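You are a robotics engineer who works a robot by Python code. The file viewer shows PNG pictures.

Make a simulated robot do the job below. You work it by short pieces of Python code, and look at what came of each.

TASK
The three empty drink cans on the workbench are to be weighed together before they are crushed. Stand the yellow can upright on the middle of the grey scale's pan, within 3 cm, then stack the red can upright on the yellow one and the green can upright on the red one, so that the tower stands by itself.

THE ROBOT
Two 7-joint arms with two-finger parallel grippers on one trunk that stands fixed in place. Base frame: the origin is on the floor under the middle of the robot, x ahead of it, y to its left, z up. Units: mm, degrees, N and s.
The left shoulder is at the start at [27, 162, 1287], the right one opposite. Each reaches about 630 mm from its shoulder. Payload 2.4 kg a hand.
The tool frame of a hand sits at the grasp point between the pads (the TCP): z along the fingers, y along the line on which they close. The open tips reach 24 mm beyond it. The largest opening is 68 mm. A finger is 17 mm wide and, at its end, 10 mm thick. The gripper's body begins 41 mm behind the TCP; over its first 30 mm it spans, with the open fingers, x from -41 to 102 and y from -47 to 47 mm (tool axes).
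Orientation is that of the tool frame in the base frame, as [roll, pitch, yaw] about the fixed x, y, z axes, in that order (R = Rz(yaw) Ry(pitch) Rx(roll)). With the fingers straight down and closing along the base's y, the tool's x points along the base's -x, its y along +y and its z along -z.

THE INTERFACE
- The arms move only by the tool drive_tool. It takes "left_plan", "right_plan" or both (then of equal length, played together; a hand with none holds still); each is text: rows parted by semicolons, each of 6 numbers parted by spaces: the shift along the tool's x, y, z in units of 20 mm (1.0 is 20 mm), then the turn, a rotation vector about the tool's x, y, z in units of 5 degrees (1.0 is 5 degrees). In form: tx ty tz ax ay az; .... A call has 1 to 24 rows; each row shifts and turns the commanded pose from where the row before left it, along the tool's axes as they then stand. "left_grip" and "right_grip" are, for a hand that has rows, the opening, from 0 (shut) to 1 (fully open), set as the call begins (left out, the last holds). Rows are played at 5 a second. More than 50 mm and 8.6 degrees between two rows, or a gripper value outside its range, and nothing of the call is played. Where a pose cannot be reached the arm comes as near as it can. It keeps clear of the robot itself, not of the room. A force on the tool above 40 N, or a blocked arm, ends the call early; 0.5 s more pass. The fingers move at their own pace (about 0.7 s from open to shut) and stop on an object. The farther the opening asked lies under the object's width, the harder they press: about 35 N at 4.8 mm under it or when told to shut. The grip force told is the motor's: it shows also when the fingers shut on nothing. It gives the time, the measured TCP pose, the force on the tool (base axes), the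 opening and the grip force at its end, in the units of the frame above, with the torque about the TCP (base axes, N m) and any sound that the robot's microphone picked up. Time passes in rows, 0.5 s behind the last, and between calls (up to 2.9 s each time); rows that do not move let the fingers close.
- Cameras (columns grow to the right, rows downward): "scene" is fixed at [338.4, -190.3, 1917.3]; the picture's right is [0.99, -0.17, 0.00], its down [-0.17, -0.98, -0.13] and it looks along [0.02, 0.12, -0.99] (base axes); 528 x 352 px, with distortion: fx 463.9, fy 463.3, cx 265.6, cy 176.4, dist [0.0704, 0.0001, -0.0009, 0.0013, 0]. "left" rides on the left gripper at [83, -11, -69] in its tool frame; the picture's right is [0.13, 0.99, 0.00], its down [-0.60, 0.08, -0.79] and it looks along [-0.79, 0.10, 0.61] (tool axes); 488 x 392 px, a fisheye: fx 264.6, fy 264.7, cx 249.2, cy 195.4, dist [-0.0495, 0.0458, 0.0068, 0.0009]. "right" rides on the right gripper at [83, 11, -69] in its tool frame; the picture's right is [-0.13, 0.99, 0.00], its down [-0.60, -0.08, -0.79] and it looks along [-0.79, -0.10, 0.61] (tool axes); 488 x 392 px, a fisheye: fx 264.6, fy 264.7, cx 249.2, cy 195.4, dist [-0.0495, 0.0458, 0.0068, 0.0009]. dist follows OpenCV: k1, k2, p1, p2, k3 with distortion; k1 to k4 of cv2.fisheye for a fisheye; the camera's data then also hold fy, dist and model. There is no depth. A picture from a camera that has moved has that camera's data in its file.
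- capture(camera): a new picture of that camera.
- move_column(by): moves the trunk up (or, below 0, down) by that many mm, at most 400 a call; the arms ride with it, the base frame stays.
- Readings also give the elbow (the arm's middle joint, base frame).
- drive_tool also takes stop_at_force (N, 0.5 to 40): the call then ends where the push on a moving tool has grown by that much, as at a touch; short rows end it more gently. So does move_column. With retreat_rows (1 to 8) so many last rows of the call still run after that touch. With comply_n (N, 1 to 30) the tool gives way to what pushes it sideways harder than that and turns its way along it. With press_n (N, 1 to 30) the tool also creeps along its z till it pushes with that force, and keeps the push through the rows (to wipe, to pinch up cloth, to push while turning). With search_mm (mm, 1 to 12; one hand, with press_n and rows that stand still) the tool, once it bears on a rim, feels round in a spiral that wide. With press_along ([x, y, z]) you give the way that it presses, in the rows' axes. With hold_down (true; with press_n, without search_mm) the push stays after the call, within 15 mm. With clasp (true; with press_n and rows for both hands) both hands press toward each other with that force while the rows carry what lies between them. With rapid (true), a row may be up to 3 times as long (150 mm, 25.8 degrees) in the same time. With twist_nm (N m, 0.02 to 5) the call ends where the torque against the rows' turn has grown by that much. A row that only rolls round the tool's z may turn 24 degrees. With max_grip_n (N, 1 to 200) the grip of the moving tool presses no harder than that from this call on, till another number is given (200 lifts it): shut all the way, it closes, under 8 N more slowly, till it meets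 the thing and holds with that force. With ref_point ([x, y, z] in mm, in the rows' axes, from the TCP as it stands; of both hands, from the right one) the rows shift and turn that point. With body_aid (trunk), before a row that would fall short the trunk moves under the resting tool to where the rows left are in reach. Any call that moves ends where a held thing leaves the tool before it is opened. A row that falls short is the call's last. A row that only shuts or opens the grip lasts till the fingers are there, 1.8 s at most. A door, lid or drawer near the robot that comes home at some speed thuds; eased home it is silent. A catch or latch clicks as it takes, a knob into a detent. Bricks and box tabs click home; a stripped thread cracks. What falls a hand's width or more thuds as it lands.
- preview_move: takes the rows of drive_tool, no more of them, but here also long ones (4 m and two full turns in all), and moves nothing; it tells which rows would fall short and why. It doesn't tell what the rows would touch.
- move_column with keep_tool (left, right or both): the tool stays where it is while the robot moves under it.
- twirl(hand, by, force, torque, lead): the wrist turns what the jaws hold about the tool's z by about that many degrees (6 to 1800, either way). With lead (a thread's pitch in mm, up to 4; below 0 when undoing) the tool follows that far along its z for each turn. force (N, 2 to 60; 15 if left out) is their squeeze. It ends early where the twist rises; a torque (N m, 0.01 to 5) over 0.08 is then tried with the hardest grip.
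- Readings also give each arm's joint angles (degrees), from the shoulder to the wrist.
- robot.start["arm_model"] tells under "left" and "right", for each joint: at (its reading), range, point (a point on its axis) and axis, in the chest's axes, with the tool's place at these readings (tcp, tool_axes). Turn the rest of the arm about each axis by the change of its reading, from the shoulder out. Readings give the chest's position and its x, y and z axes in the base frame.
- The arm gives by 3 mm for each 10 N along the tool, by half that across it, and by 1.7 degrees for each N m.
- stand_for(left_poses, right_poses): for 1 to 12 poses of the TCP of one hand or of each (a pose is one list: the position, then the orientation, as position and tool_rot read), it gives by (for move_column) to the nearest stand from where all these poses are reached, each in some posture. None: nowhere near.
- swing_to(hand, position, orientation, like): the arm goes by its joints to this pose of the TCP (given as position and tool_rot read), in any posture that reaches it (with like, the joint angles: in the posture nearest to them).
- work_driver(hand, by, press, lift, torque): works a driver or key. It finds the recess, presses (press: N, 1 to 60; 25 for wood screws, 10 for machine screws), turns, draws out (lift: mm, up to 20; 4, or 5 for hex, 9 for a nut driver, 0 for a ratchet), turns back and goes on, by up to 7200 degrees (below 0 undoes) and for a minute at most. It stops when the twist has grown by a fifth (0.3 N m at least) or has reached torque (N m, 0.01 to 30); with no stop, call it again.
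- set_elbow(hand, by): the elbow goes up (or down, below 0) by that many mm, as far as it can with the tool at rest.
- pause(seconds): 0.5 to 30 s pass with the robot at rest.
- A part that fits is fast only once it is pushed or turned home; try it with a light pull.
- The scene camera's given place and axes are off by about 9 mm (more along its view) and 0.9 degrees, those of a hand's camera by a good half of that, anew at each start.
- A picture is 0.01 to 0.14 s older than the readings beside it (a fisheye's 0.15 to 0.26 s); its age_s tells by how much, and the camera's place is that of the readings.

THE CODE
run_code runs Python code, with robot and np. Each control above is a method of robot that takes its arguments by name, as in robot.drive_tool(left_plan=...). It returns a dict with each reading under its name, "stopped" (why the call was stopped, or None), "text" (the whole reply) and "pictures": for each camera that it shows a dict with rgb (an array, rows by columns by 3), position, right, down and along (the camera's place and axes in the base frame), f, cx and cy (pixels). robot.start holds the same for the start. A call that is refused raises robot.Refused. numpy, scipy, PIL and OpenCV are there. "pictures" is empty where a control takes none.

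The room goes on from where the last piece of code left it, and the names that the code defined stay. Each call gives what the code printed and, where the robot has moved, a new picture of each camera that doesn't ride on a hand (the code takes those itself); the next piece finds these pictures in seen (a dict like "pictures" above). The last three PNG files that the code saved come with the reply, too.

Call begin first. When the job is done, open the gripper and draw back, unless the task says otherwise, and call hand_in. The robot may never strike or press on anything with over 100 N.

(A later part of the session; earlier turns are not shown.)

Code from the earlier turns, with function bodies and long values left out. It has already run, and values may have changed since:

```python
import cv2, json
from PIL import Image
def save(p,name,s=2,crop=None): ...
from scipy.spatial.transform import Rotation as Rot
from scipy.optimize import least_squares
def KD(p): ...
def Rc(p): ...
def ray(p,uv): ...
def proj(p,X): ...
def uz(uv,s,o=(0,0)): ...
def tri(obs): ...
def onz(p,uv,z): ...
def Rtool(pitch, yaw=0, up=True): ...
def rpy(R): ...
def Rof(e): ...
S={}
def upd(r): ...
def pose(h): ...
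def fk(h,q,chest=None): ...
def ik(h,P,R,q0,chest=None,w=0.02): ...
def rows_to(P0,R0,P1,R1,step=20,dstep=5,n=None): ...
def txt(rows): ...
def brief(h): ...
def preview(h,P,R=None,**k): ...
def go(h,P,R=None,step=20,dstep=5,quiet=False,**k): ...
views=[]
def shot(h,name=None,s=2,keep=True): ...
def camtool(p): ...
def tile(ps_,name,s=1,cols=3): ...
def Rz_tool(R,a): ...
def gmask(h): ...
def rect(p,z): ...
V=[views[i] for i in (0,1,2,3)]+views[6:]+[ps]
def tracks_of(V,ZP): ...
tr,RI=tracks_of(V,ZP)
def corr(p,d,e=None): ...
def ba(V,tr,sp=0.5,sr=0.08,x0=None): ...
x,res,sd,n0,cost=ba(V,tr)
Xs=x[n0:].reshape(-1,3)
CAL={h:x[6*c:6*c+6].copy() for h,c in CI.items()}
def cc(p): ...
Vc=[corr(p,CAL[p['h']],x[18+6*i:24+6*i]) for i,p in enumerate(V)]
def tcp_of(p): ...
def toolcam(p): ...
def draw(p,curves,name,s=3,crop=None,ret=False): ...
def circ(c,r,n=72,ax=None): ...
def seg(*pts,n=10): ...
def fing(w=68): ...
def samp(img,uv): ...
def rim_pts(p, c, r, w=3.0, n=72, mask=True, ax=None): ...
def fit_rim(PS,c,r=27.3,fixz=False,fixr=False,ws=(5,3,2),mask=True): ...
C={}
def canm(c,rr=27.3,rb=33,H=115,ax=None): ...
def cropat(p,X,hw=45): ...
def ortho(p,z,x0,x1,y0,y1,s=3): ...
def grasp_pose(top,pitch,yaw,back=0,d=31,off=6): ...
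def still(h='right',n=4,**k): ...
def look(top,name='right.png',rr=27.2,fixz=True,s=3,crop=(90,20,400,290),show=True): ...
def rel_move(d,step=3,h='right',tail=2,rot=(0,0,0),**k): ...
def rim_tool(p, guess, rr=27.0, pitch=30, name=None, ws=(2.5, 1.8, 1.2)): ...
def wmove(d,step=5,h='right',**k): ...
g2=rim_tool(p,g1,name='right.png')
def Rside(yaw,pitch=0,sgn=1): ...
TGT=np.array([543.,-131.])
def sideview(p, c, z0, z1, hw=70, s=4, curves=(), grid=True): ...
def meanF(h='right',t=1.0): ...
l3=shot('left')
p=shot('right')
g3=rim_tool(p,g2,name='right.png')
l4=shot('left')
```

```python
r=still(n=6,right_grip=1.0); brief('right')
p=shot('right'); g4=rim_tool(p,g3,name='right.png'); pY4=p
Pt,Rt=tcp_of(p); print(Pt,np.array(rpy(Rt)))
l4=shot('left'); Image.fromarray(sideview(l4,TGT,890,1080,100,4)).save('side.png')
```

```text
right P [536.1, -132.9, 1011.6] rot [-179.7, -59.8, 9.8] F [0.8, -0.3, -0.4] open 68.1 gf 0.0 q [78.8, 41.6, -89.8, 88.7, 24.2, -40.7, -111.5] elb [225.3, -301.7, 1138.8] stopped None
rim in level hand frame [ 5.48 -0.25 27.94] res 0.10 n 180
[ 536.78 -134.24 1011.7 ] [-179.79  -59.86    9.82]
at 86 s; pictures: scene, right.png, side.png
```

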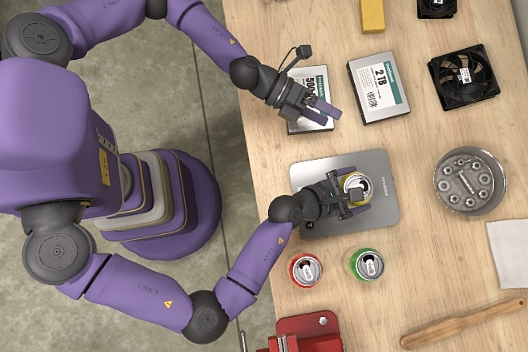

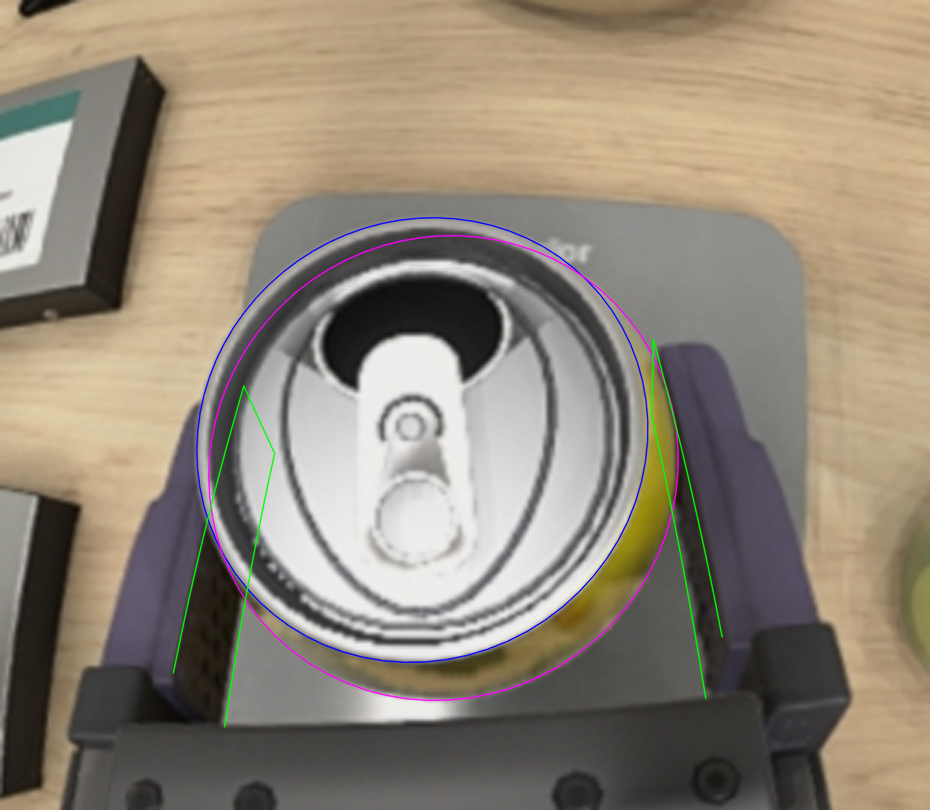

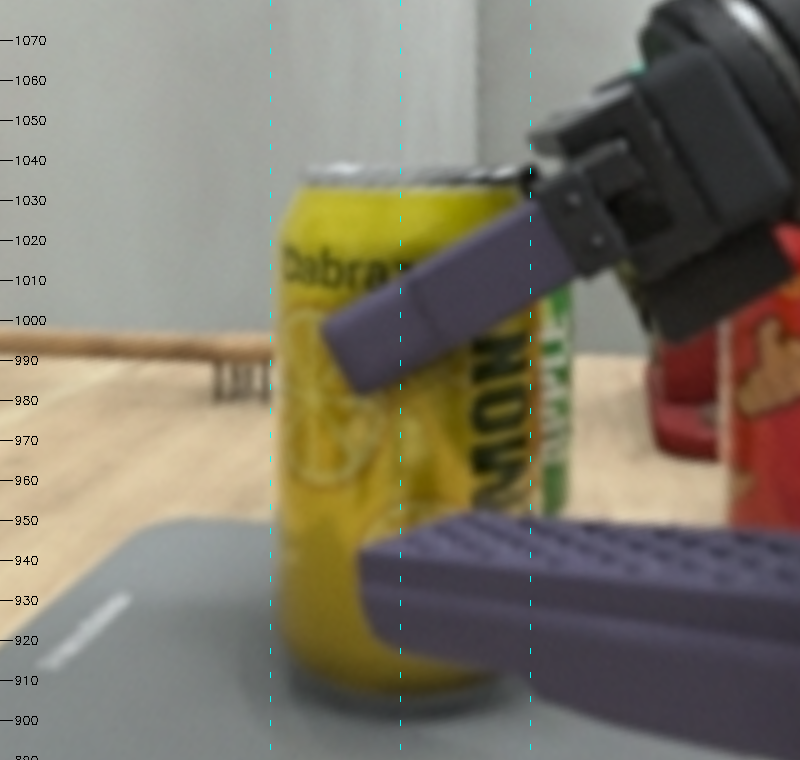

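```python
g=g4.copy(); Yobs=[pY4]
for d in (5,8,10,22):
    rel_move([0,0,-d],1.5)
    p=shot('right'); Yobs.append(p); g=rim_tool(p,g+d*np.array([.866,0,-.5]),name='right.png')
    Pt,Rt=tcp_of(p); print('   world',Pt+Rt@Rtool(30,0).T@g)
l5=shot('left'); Image.fromarray(sideview(l5,TGT,890,1080,100,4)).save('side.png')
```

```text
right P [533.1, -134.4, 1013.9] rot [-179.7, -59.8, 9.8] F [0.5, 0.8, 0.0] open 68.1 gf 0.1 q [78.9, 42.6, -89.7, 90.5, 24.0, -41.5, -111.2] elb [223.6, -305.5, 1143.5] stopped None
rim in level hand frame [ 9.76  0.23 26.03] res 0.11 n 177
   world [ 542.27 -132.03 1040.57]
right P [525.4, -134.4, 1019.7] rot [-179.7, -59.8, 9.8] F [-0.4, -0.3, 0.9] open 68.1 gf 0.1 q [79.2, 44.0, -89.5, 93.5, 24.0, -43.1, -110.8] elb [219.7, -311.4, 1143.5] stopped None
rim in level hand frame [16.4  -0.8  21.13] res 0.11 n 179
   world [ 541.36 -132.27 1040.51]
right P [518.2, -136.6, 1022.9] rot [-179.7, -59.7, 9.8] F [0.6, 0.3, 0.0] open 68.1 gf 0.1 q [79.4, 46.0, -89.3, 96.9, 23.9, -44.5, -110.4] elb [215.1, -317.5, 1141.9] stopped None
rim in level hand frame [25.02  0.16 16.32] res 0.10 n 170
   world [ 542.18 -132.29 1039.79]
right P [497.4, -140.8, 1033.8] rot [-179.7, -59.8, 9.7] F [-0.5, 0.2, 0.2] open 68.1 gf 0.1 q [80.1, 50.1, -88.8, 104.6, 24.0, -48.2, -109.5] elb [202.4, -327.9, 1145.8] stopped None
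rim in level hand frame [44.64 -0.07  4.93] res 0.11 n 127
   world [ 542.03 -132.89 1040.91]
at 94 s; pictures: scene, right.png, side.png
```

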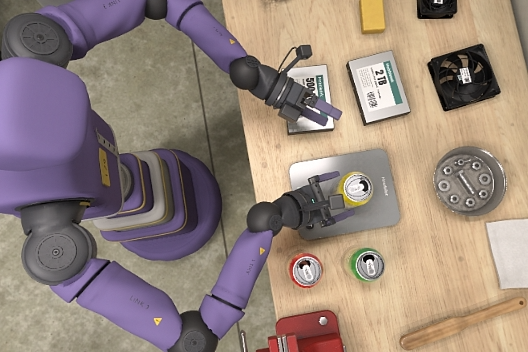

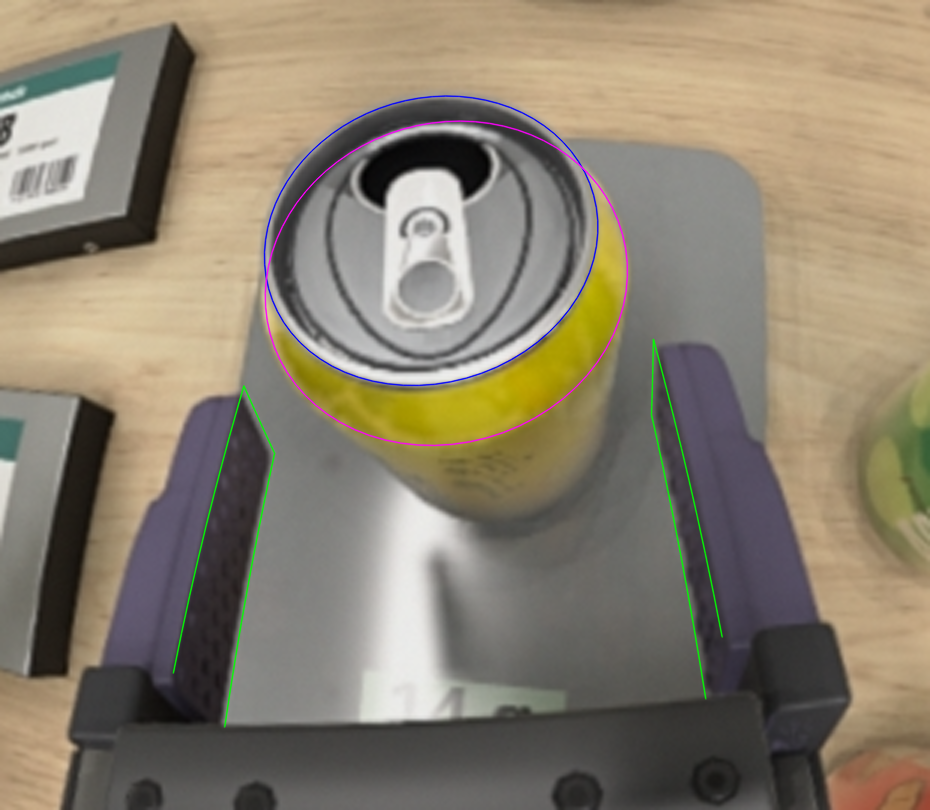

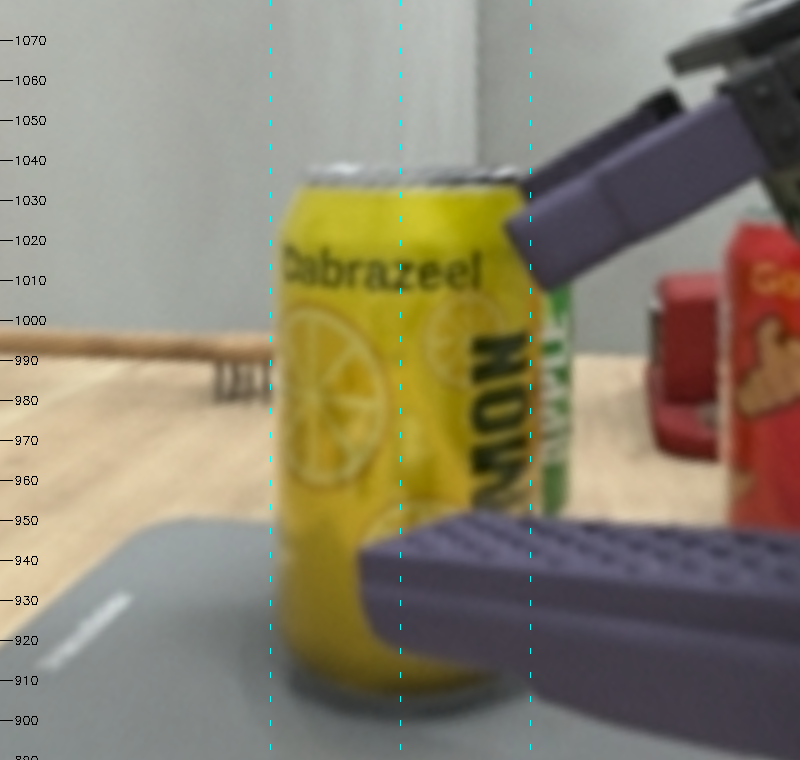

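```python
YT=np.array([542.0,-132.5,1040.3]); lY=l5
go('right',[470,-146,1105],Rtool(30,10),step=12)
upd(robot.pause(seconds=0.5)); p=shot('right'); Yobs.append(p); print(fit_rim([cc(p)],YT,27.1,fixz=True,ws=(2,1.5)))
P,R=grasp_pose(C['R'],30,-3,42)
preview('right',P+[0,0,85],R)
go('right',P+[0,0,85],R,step=15)
preview('right',P,R)
upd(robot.pause(seconds=0.5))
xx,rel,p=look(C['R'],s=2,crop=None)
```

```text
right P [471.5, -142.7, 1105.0] rot [-179.9, -60.3, 10.0] F [0.4, 0.5, 0.5] open 68.1 gf 0.1 q [89.8, 56.4, -85.8, 116.5, 36.1, -57.1, -114.3] elb [189.2, -347.5, 1183.5] stopped None
(array([ 541.08, -133.69, 1040.3 ,   27.21]), np.float64(0.1895585473034327), 60)
every row is in reach
right P [377.8, -269.8, 1100.9] rot [-179.8, -60.0, -3.2] F [-0.2, -0.3, -0.7] open 68.1 gf 0.0 q [86.2, 91.2, -84.0, 137.0, 35.9, -54.6, -112.5] elb [57.5, -398.7, 1191.1] stopped None
every row is in reach
rim [ 419.32 -271.05 1021.88   27.49] res 0.10 n 58 | tcp(cam) [ 376.95 -271.58 1101.88] [-179.79  -59.79   -3.27] | grasp point in tool [-74.66  -2.6   92.39]
at 100 s; pictures: scene, right.png
```

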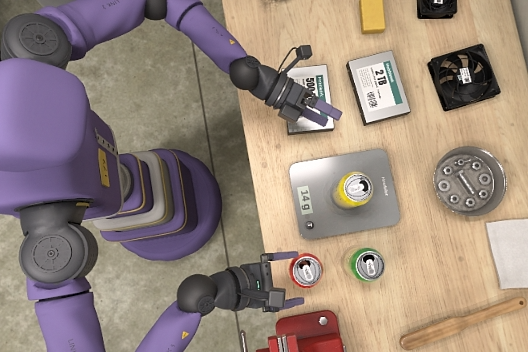

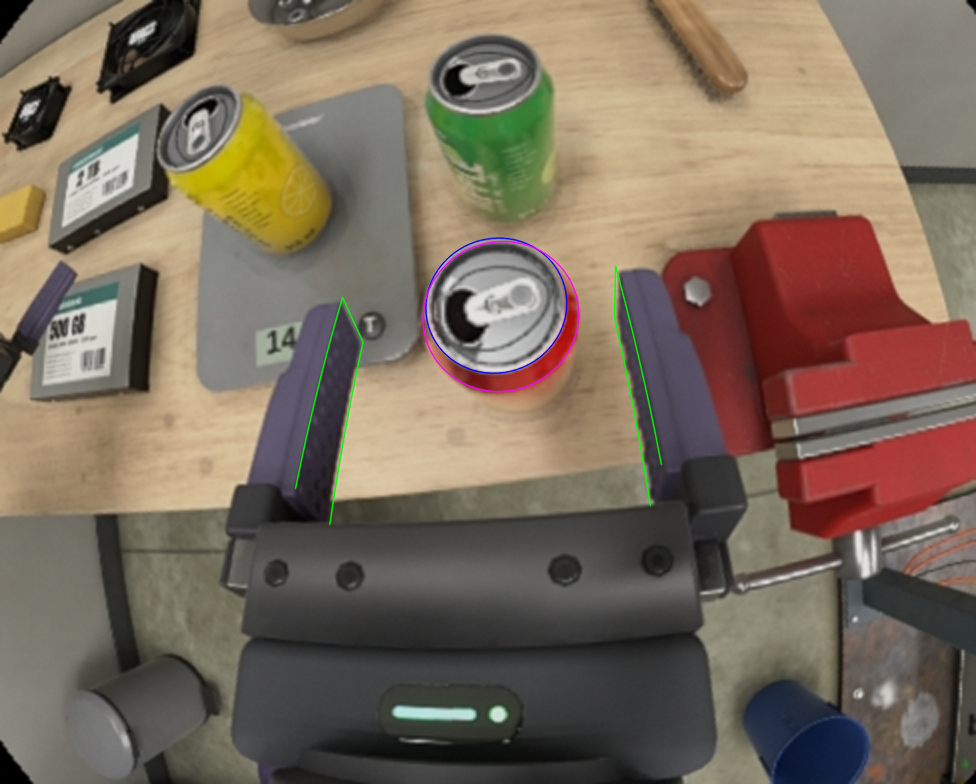

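```python
P,R=grasp_pose([419.4,-270.7,1022],30,-3,42)
go('right',P,R,step=10,stop_at_force=4)
upd(robot.pause(seconds=0.5))
xx,rel,p=look([419.4,-270.7,1022])
Pt,Rt=tcp_of(p); g=rim_tool(p,Rtool(30,0)@Rt.T@(xx[:3]-Pt),name='right.png')
```

```text
right P [376.6, -266.9, 1015.1] rot [-179.8, -60.0, -3.2] F [-0.1, -1.0, 0.0] open 68.1 gf 0.0 q [72.1, 86.6, -93.9, 132.3, 6.2, -48.5, -92.5] elb [70.9, -399.1, 1174.9] stopped None
rim [ 419.5  -271.56 1022.     27.  ] res 0.10 n 66 | tcp(cam) [ 377.19 -269.45 1014.11] [-179.85  -59.92   -3.23] | grasp point in tool [ 1.24 -0.15 48.25]
rim in level hand frame [42.31  0.19  8.03] res 0.10 n 166
at 104 s; pictures: scene, right.png
```

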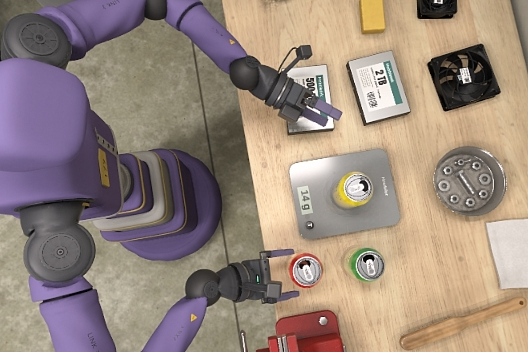

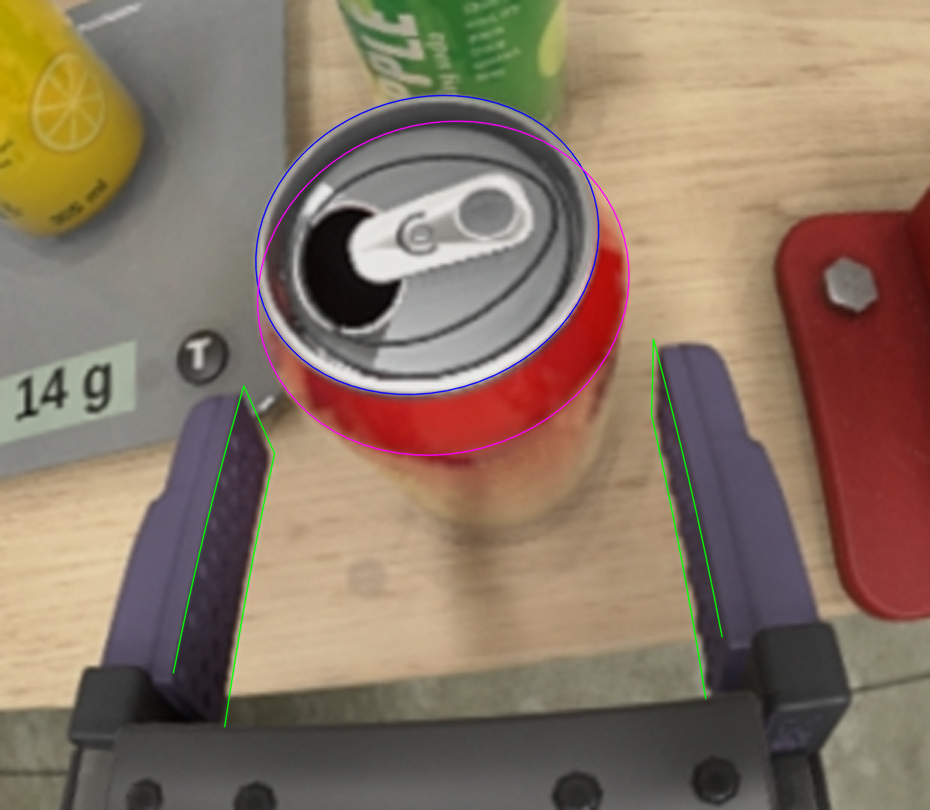

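```python
L=Rtool(30,0); GOAL=np.array([5.6,-0.1,27.9])
def approach(g,stops=(31,20,10,0)):
    for back in stops:
        want=GOAL+back*L[:,2]
        d=g-want
        if abs(d[1])>1.2:
            print('too far off sideways',g); return g,False
        d[1]*=0.7
        r=rel_move(L.T@d,1.5,stop_at_force=3.5)
        p=shot('right'); g=rim_tool(p,g-d,name='right.png')
        if r['stopped']: return g,False
    return g,True
g,ok=approach(g); print(ok); pR0=views[-1]
```

```text
right P [384.6, -270.2, 1010.3] rot [-179.8, -60.0, -3.2] F [0.5, -0.4, 0.0] open 68.1 gf 0.1 q [72.1, 84.7, -93.6, 129.5, 6.6, -47.6, -92.8] elb [80.6, -396.6, 1172.5] stopped None
rim in level hand frame [32.92  1.22 11.26] res 0.10 n 173
too far off sideways [32.92  1.22 11.26]
False
at 106 s; pictures: scene, right.png
```

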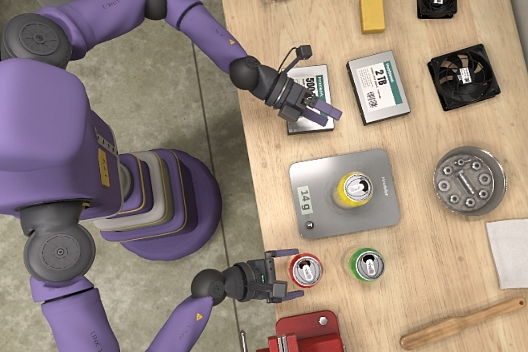

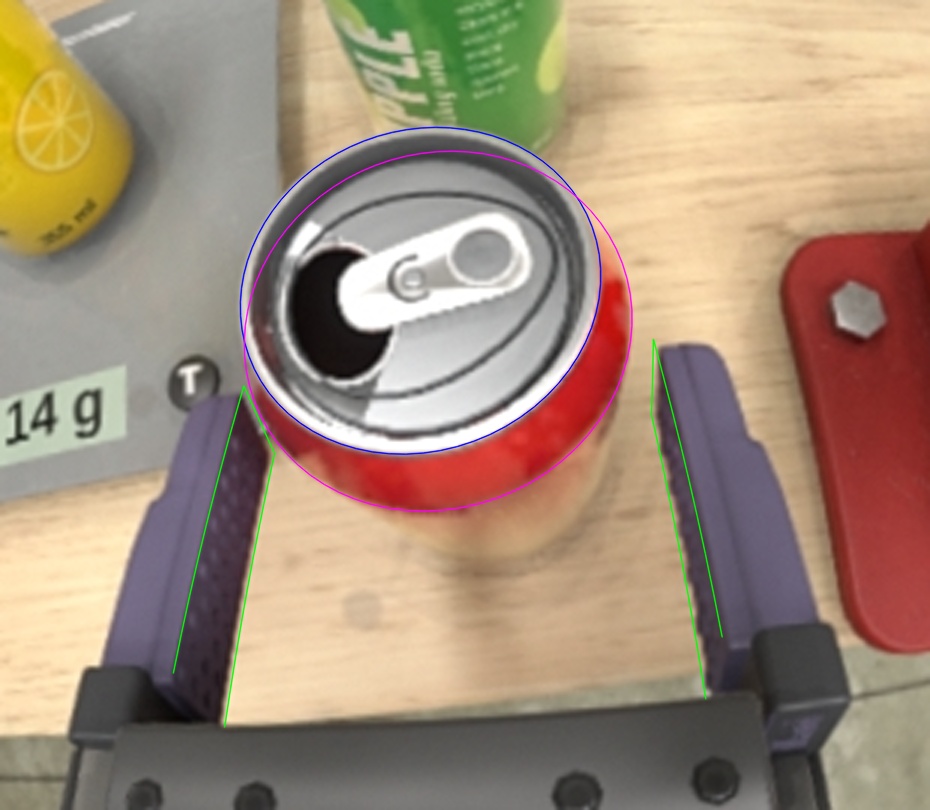

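```python
d=np.array([0,1.1,0])+1.5*L[:,2]
rel_move(L.T@d,0.6); p=shot('right'); g=rim_tool(p,g-d,name='right.png')
if abs(g[1]+0.1)<0.7:
    g,ok=approach(g,(24,18,10,0)); print(ok); pR0=views[-1]
```

```text
right P [388.2, -267.9, 1009.8] rot [-179.8, -60.0, -3.2] F [1.1, 0.2, -0.1] open 68.1 gf 0.0 q [72.0, 84.1, -93.5, 129.2, 6.6, -47.9, -92.7] elb [81.5, -399.2, 1169.9] stopped None
rim in level hand frame [31.43 -0.47 12.02] res 0.11 n 171
right P [393.4, -269.7, 1004.8] rot [-179.8, -60.0, -3.2] F [0.0, -0.4, 1.1] open 68.1 gf 0.1 q [71.4, 82.8, -93.6, 127.1, 5.7, -47.0, -92.0] elb [85.9, -396.2, 1164.1] stopped None
rim in level hand frame [25.95  0.48 17.46] res 0.11 n 173
right P [397.1, -269.5, 1002.8] rot [-179.8, -60.0, -3.2] F [-0.1, 0.4, 0.5] open 68.1 gf 0.0 q [71.3, 81.8, -93.5, 125.9, 5.7, -46.7, -92.0] elb [90.0, -395.4, 1166.4] stopped None
rim in level hand frame [21.93 -0.11 18.97] res 0.12 n 178
right P [405.6, -269.8, 999.7] rot [-179.8, -60.0, -3.2] F [0.2, -0.5, 0.2] open 68.1 gf 0.0 q [71.2, 80.1, -93.4, 123.7, 5.9, -46.3, -92.1] elb [100.1, -393.9, 1161.1] stopped None
rim in level hand frame [14.23 -0.92 22.43] res 0.14 n 178
right P [414.1, -271.9, 993.6] rot [-179.8, -60.0, -3.2] F [-0.5, 0.2, 0.4] open 68.1 gf 0.0 q [70.7, 78.2, -93.3, 120.5, 5.4, -44.9, -91.7] elb [101.8, -388.6, 1155.7] stopped None
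rim in level hand frame [ 5.87  0.13 28.1 ] res 0.24 n 180
True
at 114 s; pictures: scene, right.png
```

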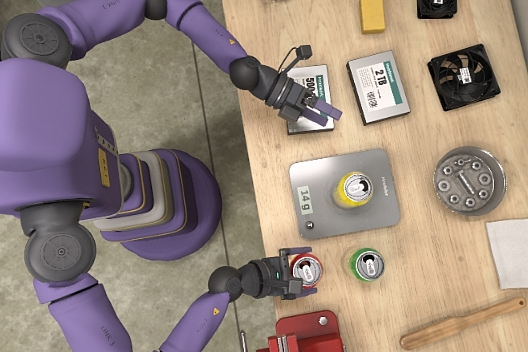

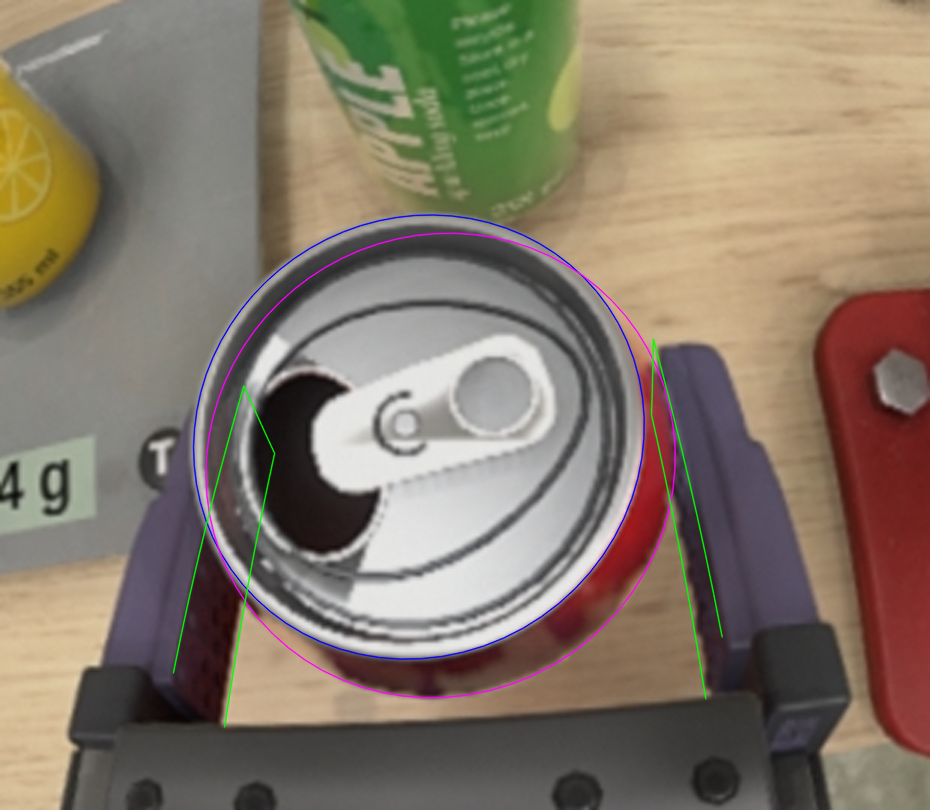

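```python
r=still(n=10,right_grip=0.0,max_grip_n=5); brief('right')
p=shot('right'); gR=rim_tool(p,g); pR1=p; print(np.array(rpy(tcp_of(p)[1])))
RgR=pose('right')[1]
assert 62<S['right_opening']<66.5
wmove([0,0,8],2); wmove([0,0,160],10)
p=shot('right'); gR2=rim_tool(p,gR,name='right.png'); pR2=p
preview('right',[536.5,-133.5,1160],Rtool(29.8,10))
```

```text
right P [414.3, -271.7, 993.9] rot [179.8, -60.0, -2.9] F [-0.5, -0.3, -0.4] open 65.5 gf 4.8 q [70.7, 78.2, -93.3, 120.5, 5.3, -45.1, -91.8] elb [101.2, -392.2, 1159.3] stopped None
rim in level hand frame [ 5.51 -0.31 28.25] res 0.22 n 179
[179.98 -60.02  -3.05]
right P [414.2, -270.1, 1001.6] rot [179.8, -60.0, -2.9] F [0.4, -0.3, 0.1] open 65.5 gf 4.2 q [71.9, 78.8, -92.8, 121.5, 7.5, -45.7, -93.6] elb [103.0, -392.6, 1161.3] stopped None
right P [413.2, -269.6, 1162.1] rot [179.8, -60.0, -2.9] F [1.7, -0.6, -0.7] open 65.5 gf 4.4 q [93.4, 82.0, -76.4, 126.3, 50.9, -61.7, -123.9] elb [93.0, -395.6, 1203.4] stopped None
rim in level hand frame [ 5.56 -0.35 28.47] res 0.10 n 175
every row is in reach
at 122 s; pictures: scene, right.png
```

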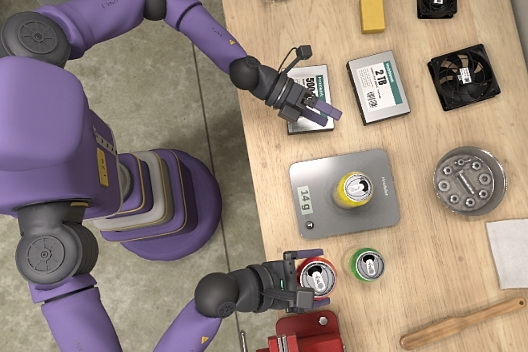

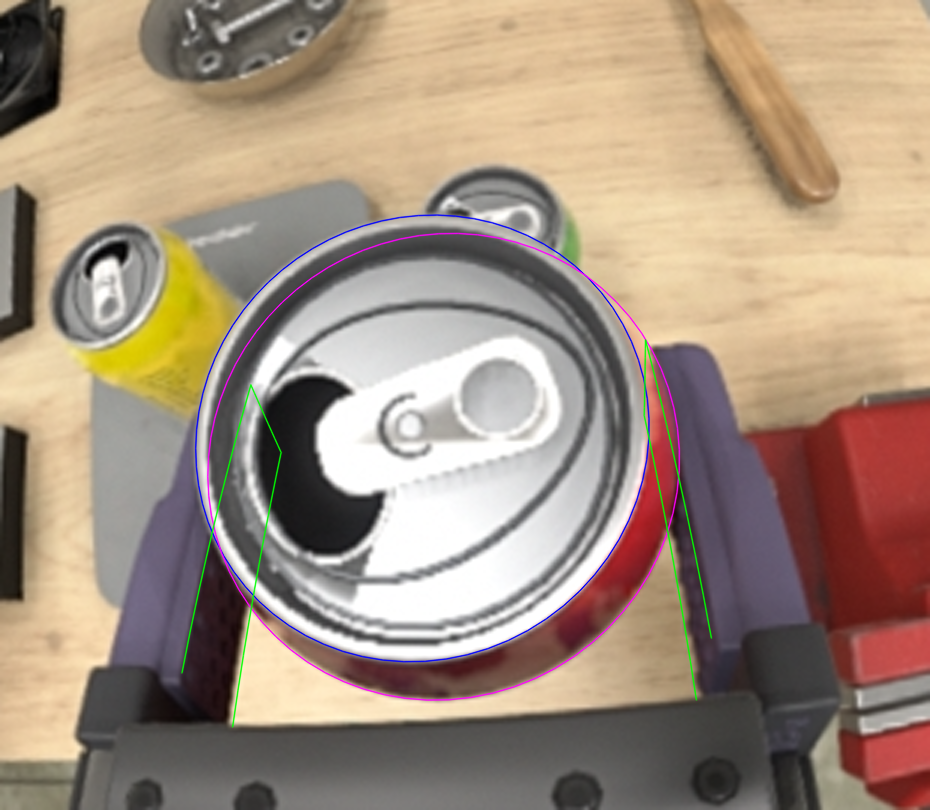

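```python
Rh=Rtool(30,10)
go('right',[536.5,-133.1,1160],Rh,step=10,dstep=2)
upd(robot.pause(seconds=0.5))
MAP=[]
for j,(X,o) in enumerate(tr):
    a=o[0][0]
    if sd[n0+3*j+2]<1.5: MAP.append((Xs[j].copy(),[b for b,_ in o if V[b]['h']=='right']))
print(len(MAP))
def gray(p): return cv2.cvtColor(p['rgb'],cv2.COLOR_RGB2GRAY).astype(np.float32)
GV=[gray(p) for p in Vc]
def patch(p,g,X,W):
    a=np.arange(-W,W+1.); yy,xx=np.meshgrid(a,a,indexing='ij')
    uv=proj(p,np.c_[X[0]+xx.ravel(),X[1]+yy.ravel(),np.full(xx.size,X[2])]).astype(np.float32).reshape(xx.shape+(2,))
    return cv2.remap(g,uv[...,0],uv[...,1],cv2.INTER_CUBIC),uv
def locate(p,cans=(),verbose=True):
    q=cc(p); g=gray(p); m=gmask(p['h']).copy()
    for c in cans:
        pts=np.vstack([proj(q,circ(np.array(c)-[0,0,dz],r)) for dz,r in((0,29),(15,35),(121,35))])
        cv2.fillConvexPoly(m,cv2.convexHull(np.round(pts).astype(np.int32)),0)
    obs=[];W=13;Sr=5
    for X,bs in MAP:
        I,uv=patch(q,g,X,W+Sr); u=uv[Sr:-Sr,Sr:-Sr]
        if uv.min()<1 or uv[...,0].max()>486 or uv[...,1].max()>390: continue
        if (m[u[...,1].astype(int),u[...,0].astype(int)]==0).any(): continue
        dq=(X-q['position'])/np.linalg.norm(X-q['position'])
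        b=max(bs,key=lambda b:dq@(X-Vc[b]['position'])/np.linalg.norm(X-Vc[b]['position']))
        T,_=patch(Vc[b],GV[b],X,W)
        c=cv2.matchTemplate(cv2.GaussianBlur(I,(0,0),1),cv2.GaussianBlur(T,(0,0),1),cv2.TM_CCOEFF_NORMED)
        _,mx,_,(a,v)=cv2.minMaxLoc(c)
        if mx<0.85 or min(a,v)<1 or max(a,v)>2*Sr-1: continue
        H=np.array([[c[v,a-1]-2*mx+c[v,a+1],(c[v+1,a+1]+c[v-1,a-1]-c[v+1,a-1]-c[v-1,a+1])/4],[0,c[v-1,a]-2*mx+c[v+1,a]]]);H[1,0]=H[0,1]
        if np.linalg.eigvalsh(H).max()>-0.005: continue
        d=-np.linalg.solve(H,[(c[v,a+1]-c[v,a-1])/2,(c[v+1,a]-c[v-1,a])/2])
        obs.append((X,proj(q,X+[a-Sr+d[0],v-Sr+d[1],0])))
    if len(obs)<6: print('few features',len(obs)); return np.zeros(6)
    XX=np.array([o[0] for o in obs]);UU=np.array([o[1] for o in obs])
    def f(e):
        r=((proj(corr(p,CAL[p['h']],e),XX)-UU)/0.3).ravel(); r=np.sign(r)*np.sqrt(2*np.log1p(r*r/2))
        return np.r_[r,e/np.array([.8,.8,.8,.1,.1,.1])]
    s=least_squares(f,np.zeros(6),diff_step=None)
    if verbose: print('  located with',len(obs),'res px %.2f'%np.median(abs(proj(corr(p,CAL[p['h']],s.x),XX)-UU)),s.x)
    return s.x
def hand_world(p,cans):
    e=locate(p,cans); Pt,Rt=tcp_of(p); dR=Rot.from_rotvec(np.radians(e[3:])).as_matrix()
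    c0=cc(p)['position']; return c0+e[:3]+dR@(Pt-c0), dR@Rt
Gt=C['G'][:3]
for p,g_ in zip(Yobs[:5],[g4,[9.76,0.23,26.03],[16.4,-0.8,21.13],[25.02,0.16,16.32],[44.64,-0.07,4.93]]):
    Pt,Rt=hand_world(p,[YT,Gt,C['R'][:3]]); print('yellow',Pt+Rt@L.T@np.array(g_))
def red_now(gg,Rgrasp,name='right.png',extra=()):
    p=shot('right'); gg=rim_tool(p,gg,name=name)
    Pt,Rt=tcp_of(p); top=Pt+Rt@L.T@gg
    Pt,Rt=hand_world(p,[top,YT,Gt]+list(extra)); top=Pt+Rt@L.T@gg
    ax=Rt@Rgrasp.T@np.array([0,0,1.]); bot=top-121.5*ax
    print('top',top,'bottom',bot,'tilt deg',np.degrees(ax[:2]))
    return top,bot,gg
Pt,RgR=hand_world(pR1,[YT,Gt,C['R'][:3]]); print(Pt+RgR@L.T@gR)
top,bot,gR3=red_now(gR2,RgR)
l6=shot('left'); Image.fromarray(sideview(l6,YT,980,1200,100,4)).save('side.png')
```

```text
right P [536.5, -132.9, 1159.9] rot [179.6, -60.1, 10.6] F [-0.2, -0.8, -0.7] open 65.5 gf 4.3 q [93.7, 42.3, -76.9, 92.0, 49.3, -57.4, -132.8] elb [231.4, -302.4, 1194.7] stopped None
87
  located with 47 res px 0.08 [-0.21  0.94  0.85  0.06  0.02  0.01]
yellow [ 542.07 -132.54 1040.49]
  located with 47 res px 0.08 [-0.22 -0.43 -0.03  0.04 -0.01  0.04]
yellow [ 542.05 -132.38 1040.57]
  located with 48 res px 0.09 [ 0.48 -0.03 -0.11  0.    0.02 -0.04]
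yellow [ 541.82 -132.32 1040.38]
  located with 47 res px 0.10 [-0.2  -0.02 -0.02 -0.06 -0.01  0.11]
yellow [ 541.96 -132.34 1039.76]
  located with 47 res px 0.09 [-0.02  0.75 -1.49 -0.02  0.   -0.03]
yellow [ 542.03 -132.23 1039.42]
few features 5
[ 419.33 -272.11 1021.98]
rim in level hand frame [ 5.38 -0.21 28.12] res 0.11 n 179
  located with 39 res px 0.06 [-0.63  1.11 -0.74  0.03  0.09 -0.07]
top [ 541.85 -132.96 1188.53] bottom [ 542.17 -133.22 1067.03] tilt deg [-0.15  0.12]
at 127 s; pictures: scene, right.png, side.png
```

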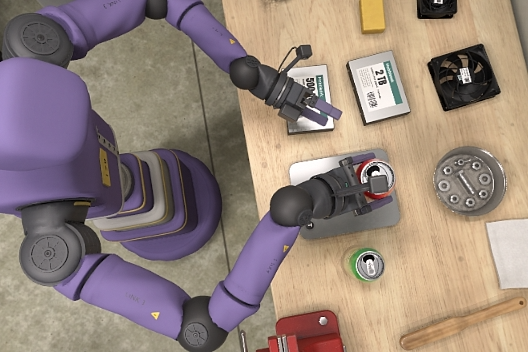

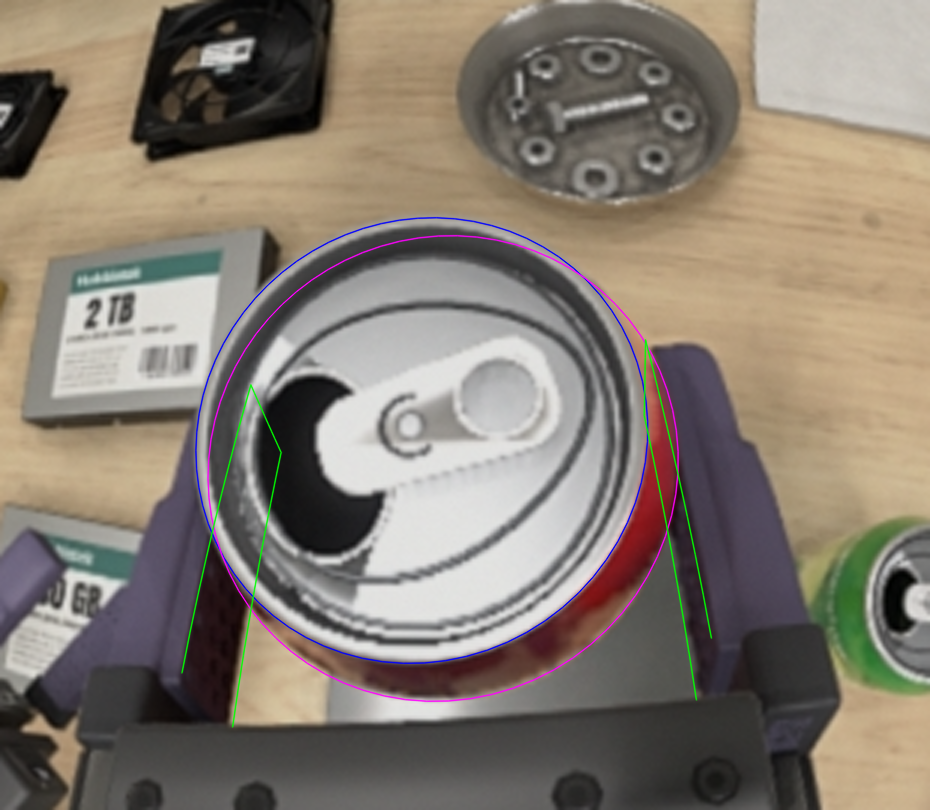

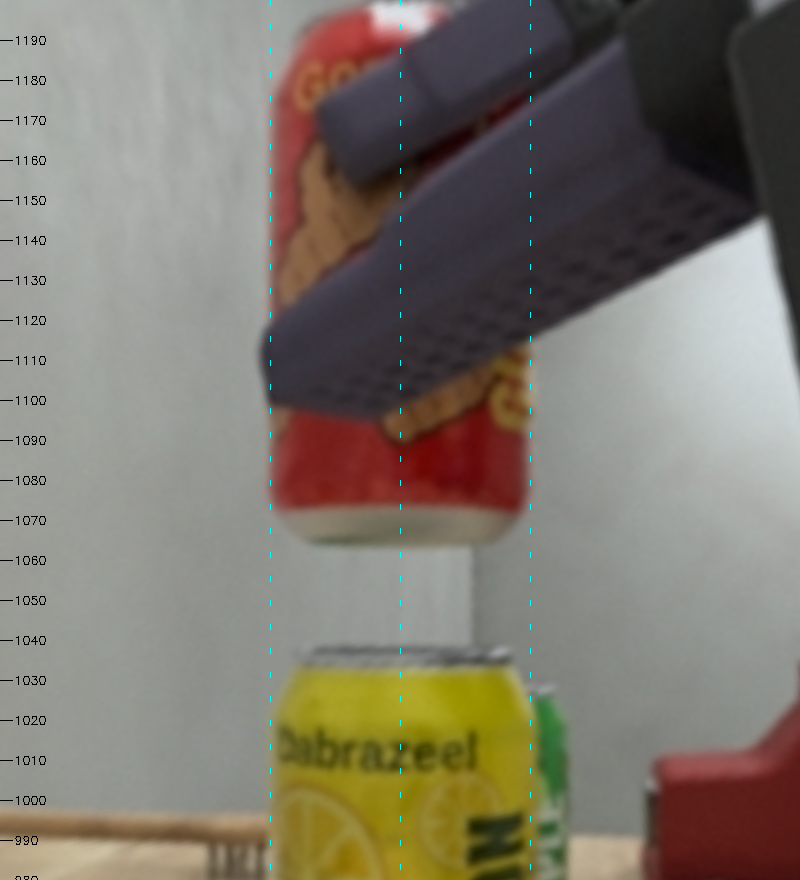

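```python
YT=np.array([542.0,-132.35,1040.3])
wmove([-0.5,0.8,-21.5],1.5,stop_at_force=3)
top,bot,gR3=red_now(gR3,RgR)
l6=shot('left'); im=sideview(l6,YT,1000,1090,50,10); Image.fromarray(im).save('side.png')
```

```text
right P [534.6, -133.0, 1137.5] rot [179.6, -60.1, 10.6] F [-0.3, 0.4, -0.1] open 65.5 gf 4.6 q [90.5, 43.0, -77.7, 93.3, 45.7, -55.4, -130.3] elb [227.6, -309.6, 1179.7] stopped None
rim in level hand frame [ 5.35 -0.18 28.05] res 0.10 n 178
  located with 48 res px 0.05 [ 0.45  0.09 -0.25  0.04  0.01 -0.05]
top [ 541.06 -132.14 1165.95] bottom [ 541.47 -132.51 1044.45] tilt deg [-0.19  0.17]
at 130 s; pictures: scene, right.png, side.png
```

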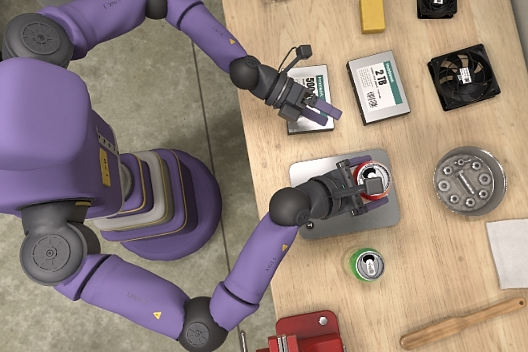

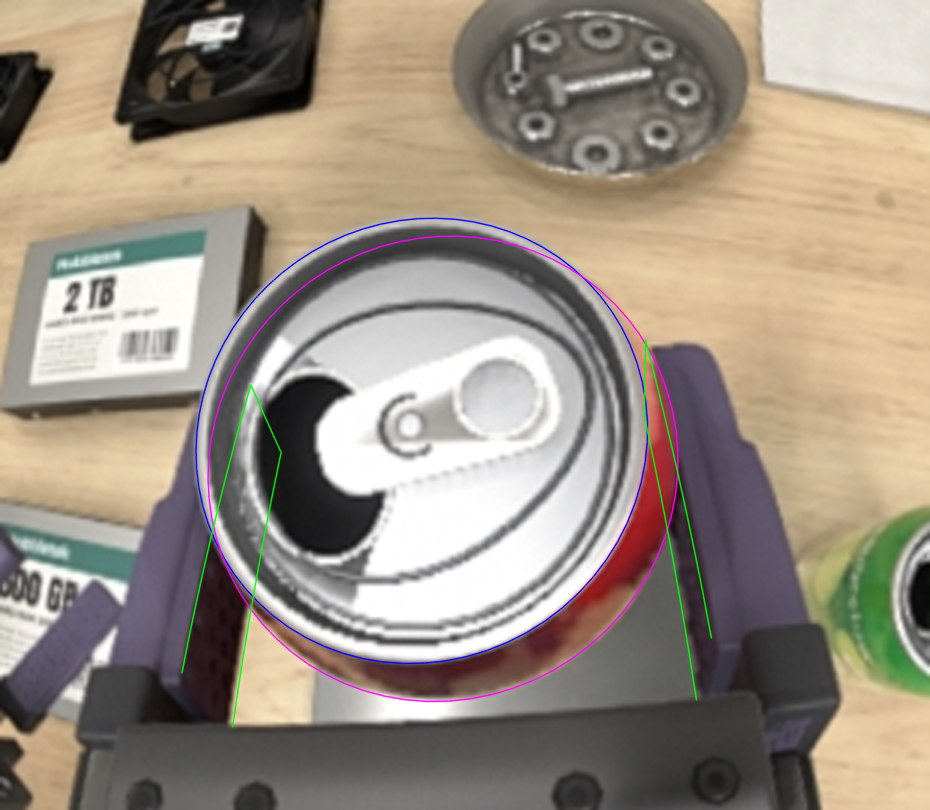

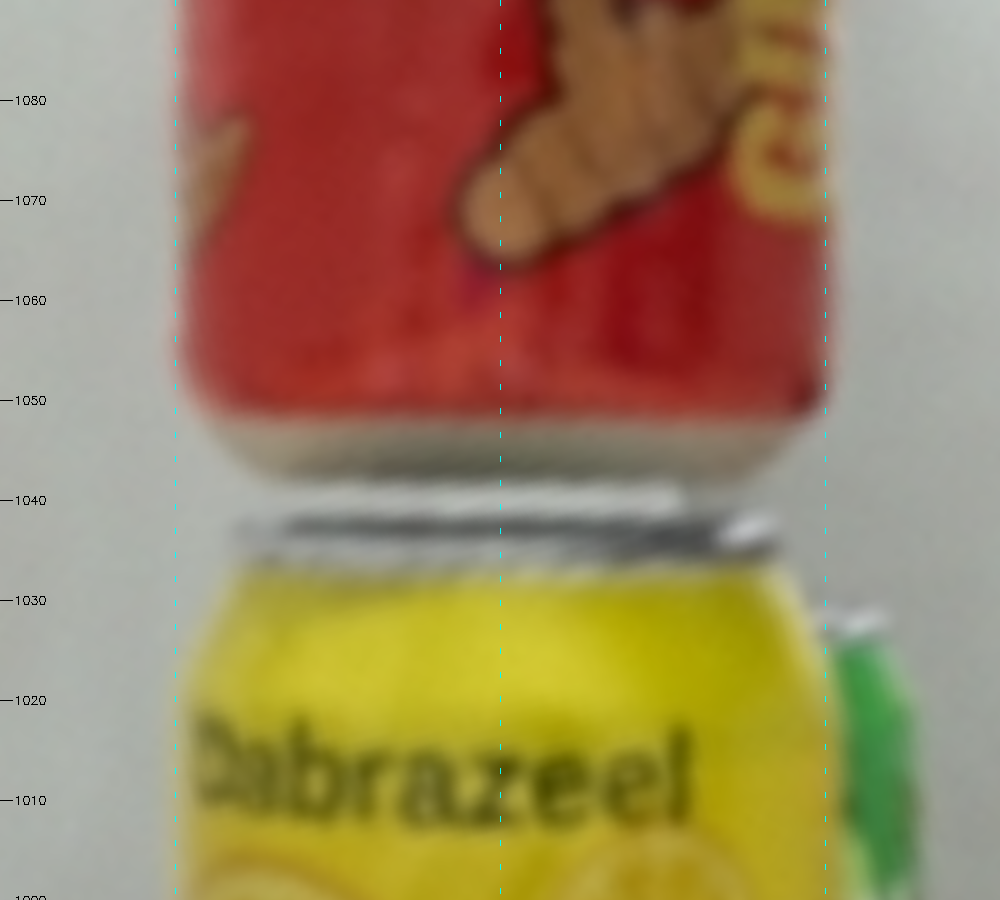

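```python
def touch(dz,F=2.5,step=0.4):
    d=pose('right')[1].T@np.array([0,0,-dz]); n=int(np.ceil(dz/step))
    r=upd(robot.drive_tool(right_plan=txt([np.r_[d/n/20,0,0,0]]*n),stop_at_force=F)); brief('right'); return r
r=touch(9)
meanF()
top,bot,gR4=red_now(gR3,RgR)
l6=shot('left'); im=sideview(l6,YT,1000,1090,50,10); Image.fromarray(im).save('side.png')
```

```text
right P [537.4, -130.6, 1131.7] rot [179.6, -60.1, 10.5] F [-0.1, -0.2, 0.3] open 65.4 gf 5.0 q [89.7, 42.9, -77.8, 93.3, 44.8, -54.9, -129.8] elb [225.6, -305.4, 1180.9] stopped stopped in row 22 (right hand): the force on the tool changed by as much as was asked; the commanded pose now lies on the row's line, as far along as the tool got
mean F [0.13, 0.07, -0.13] P [537.4, -130.6, 1131.8] [179.6, -60.1, 10.6] T [0.01, -0.02, 0.01]
rim in level hand frame [ 5.28 -0.2  28.73] res 0.18 n 180
  located with 48 res px 0.05 [-0.12 -0.23 -0.57  0.02  0.05 -0.  ]
top [ 541.45 -131.59 1161.19] bottom [ 541.75 -131.96 1039.69] tilt deg [-0.14  0.17]
at 136 s; pictures: scene, right.png, side.png
```

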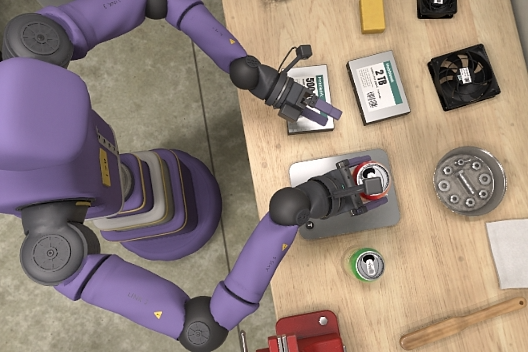

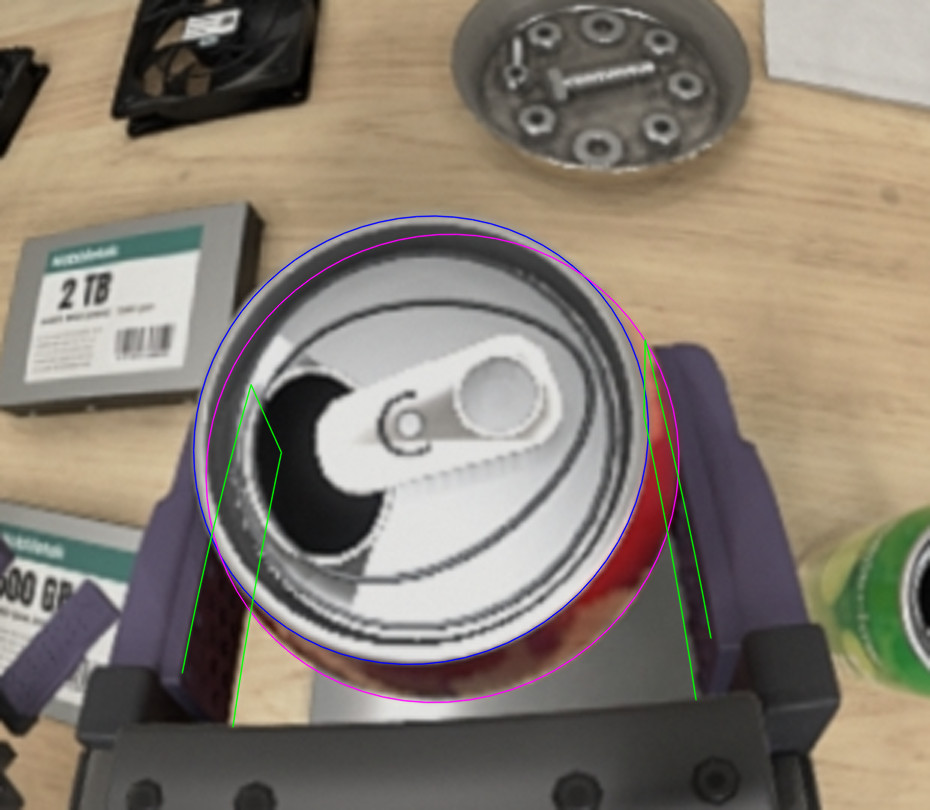

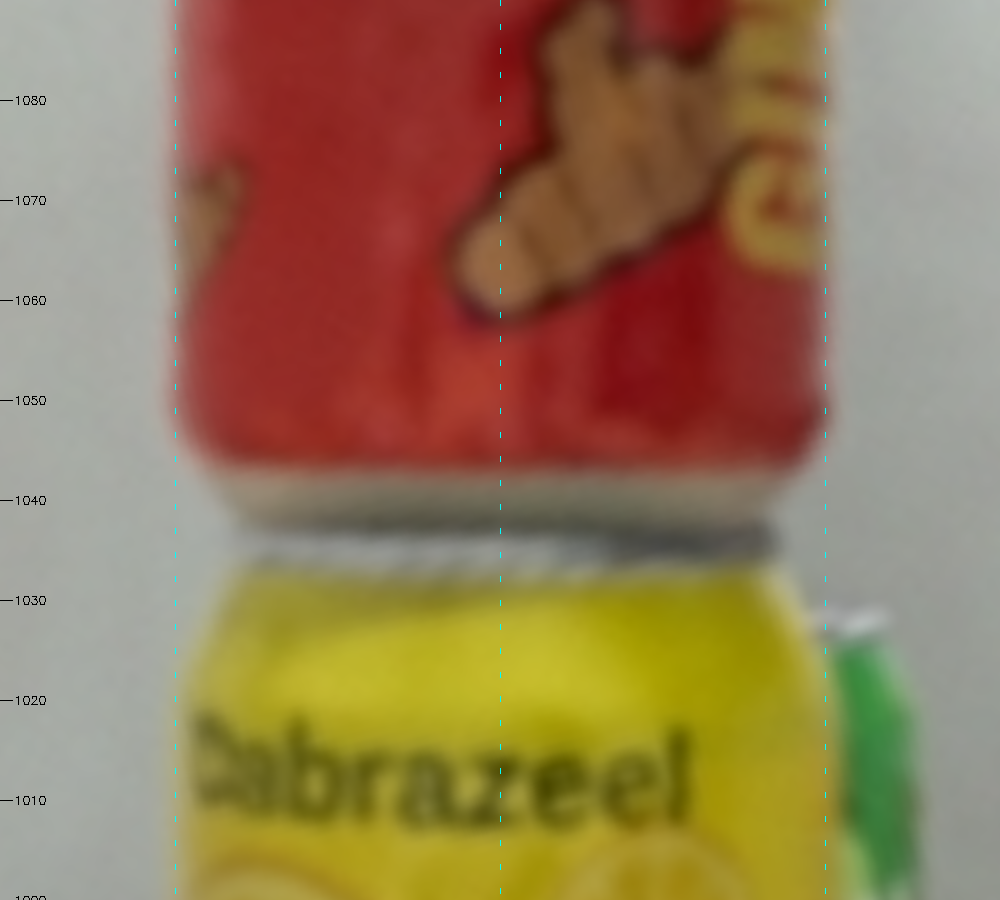

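```python
r=still(n=6,right_grip=1.0); brief('right')
top,bot,gR5=red_now(gR4,RgR)
l7=shot('left'); im=sideview(l7,YT,960,1180,60,5); Image.fromarray(im).save('side.png')
```

```text
right P [537.4, -131.3, 1131.7] rot [179.6, -60.1, 10.5] F [0.4, -0.5, -0.6] open 67.8 gf 0.0 q [89.8, 42.8, -77.8, 93.0, 45.0, -54.8, -130.0] elb [225.6, -305.4, 1180.9] stopped None
rim in level hand frame [ 4.02  1.26 25.22] res 0.36 n 157
  located with 48 res px 0.06 [-0.76  0.29 -0.1   0.03  0.06 -0.05]
top [ 540.93 -130.9  1157.83] bottom [ 541.08 -131.17 1036.33] tilt deg [-0.07  0.13]
at 138 s; pictures: scene, right.png, side.png
```

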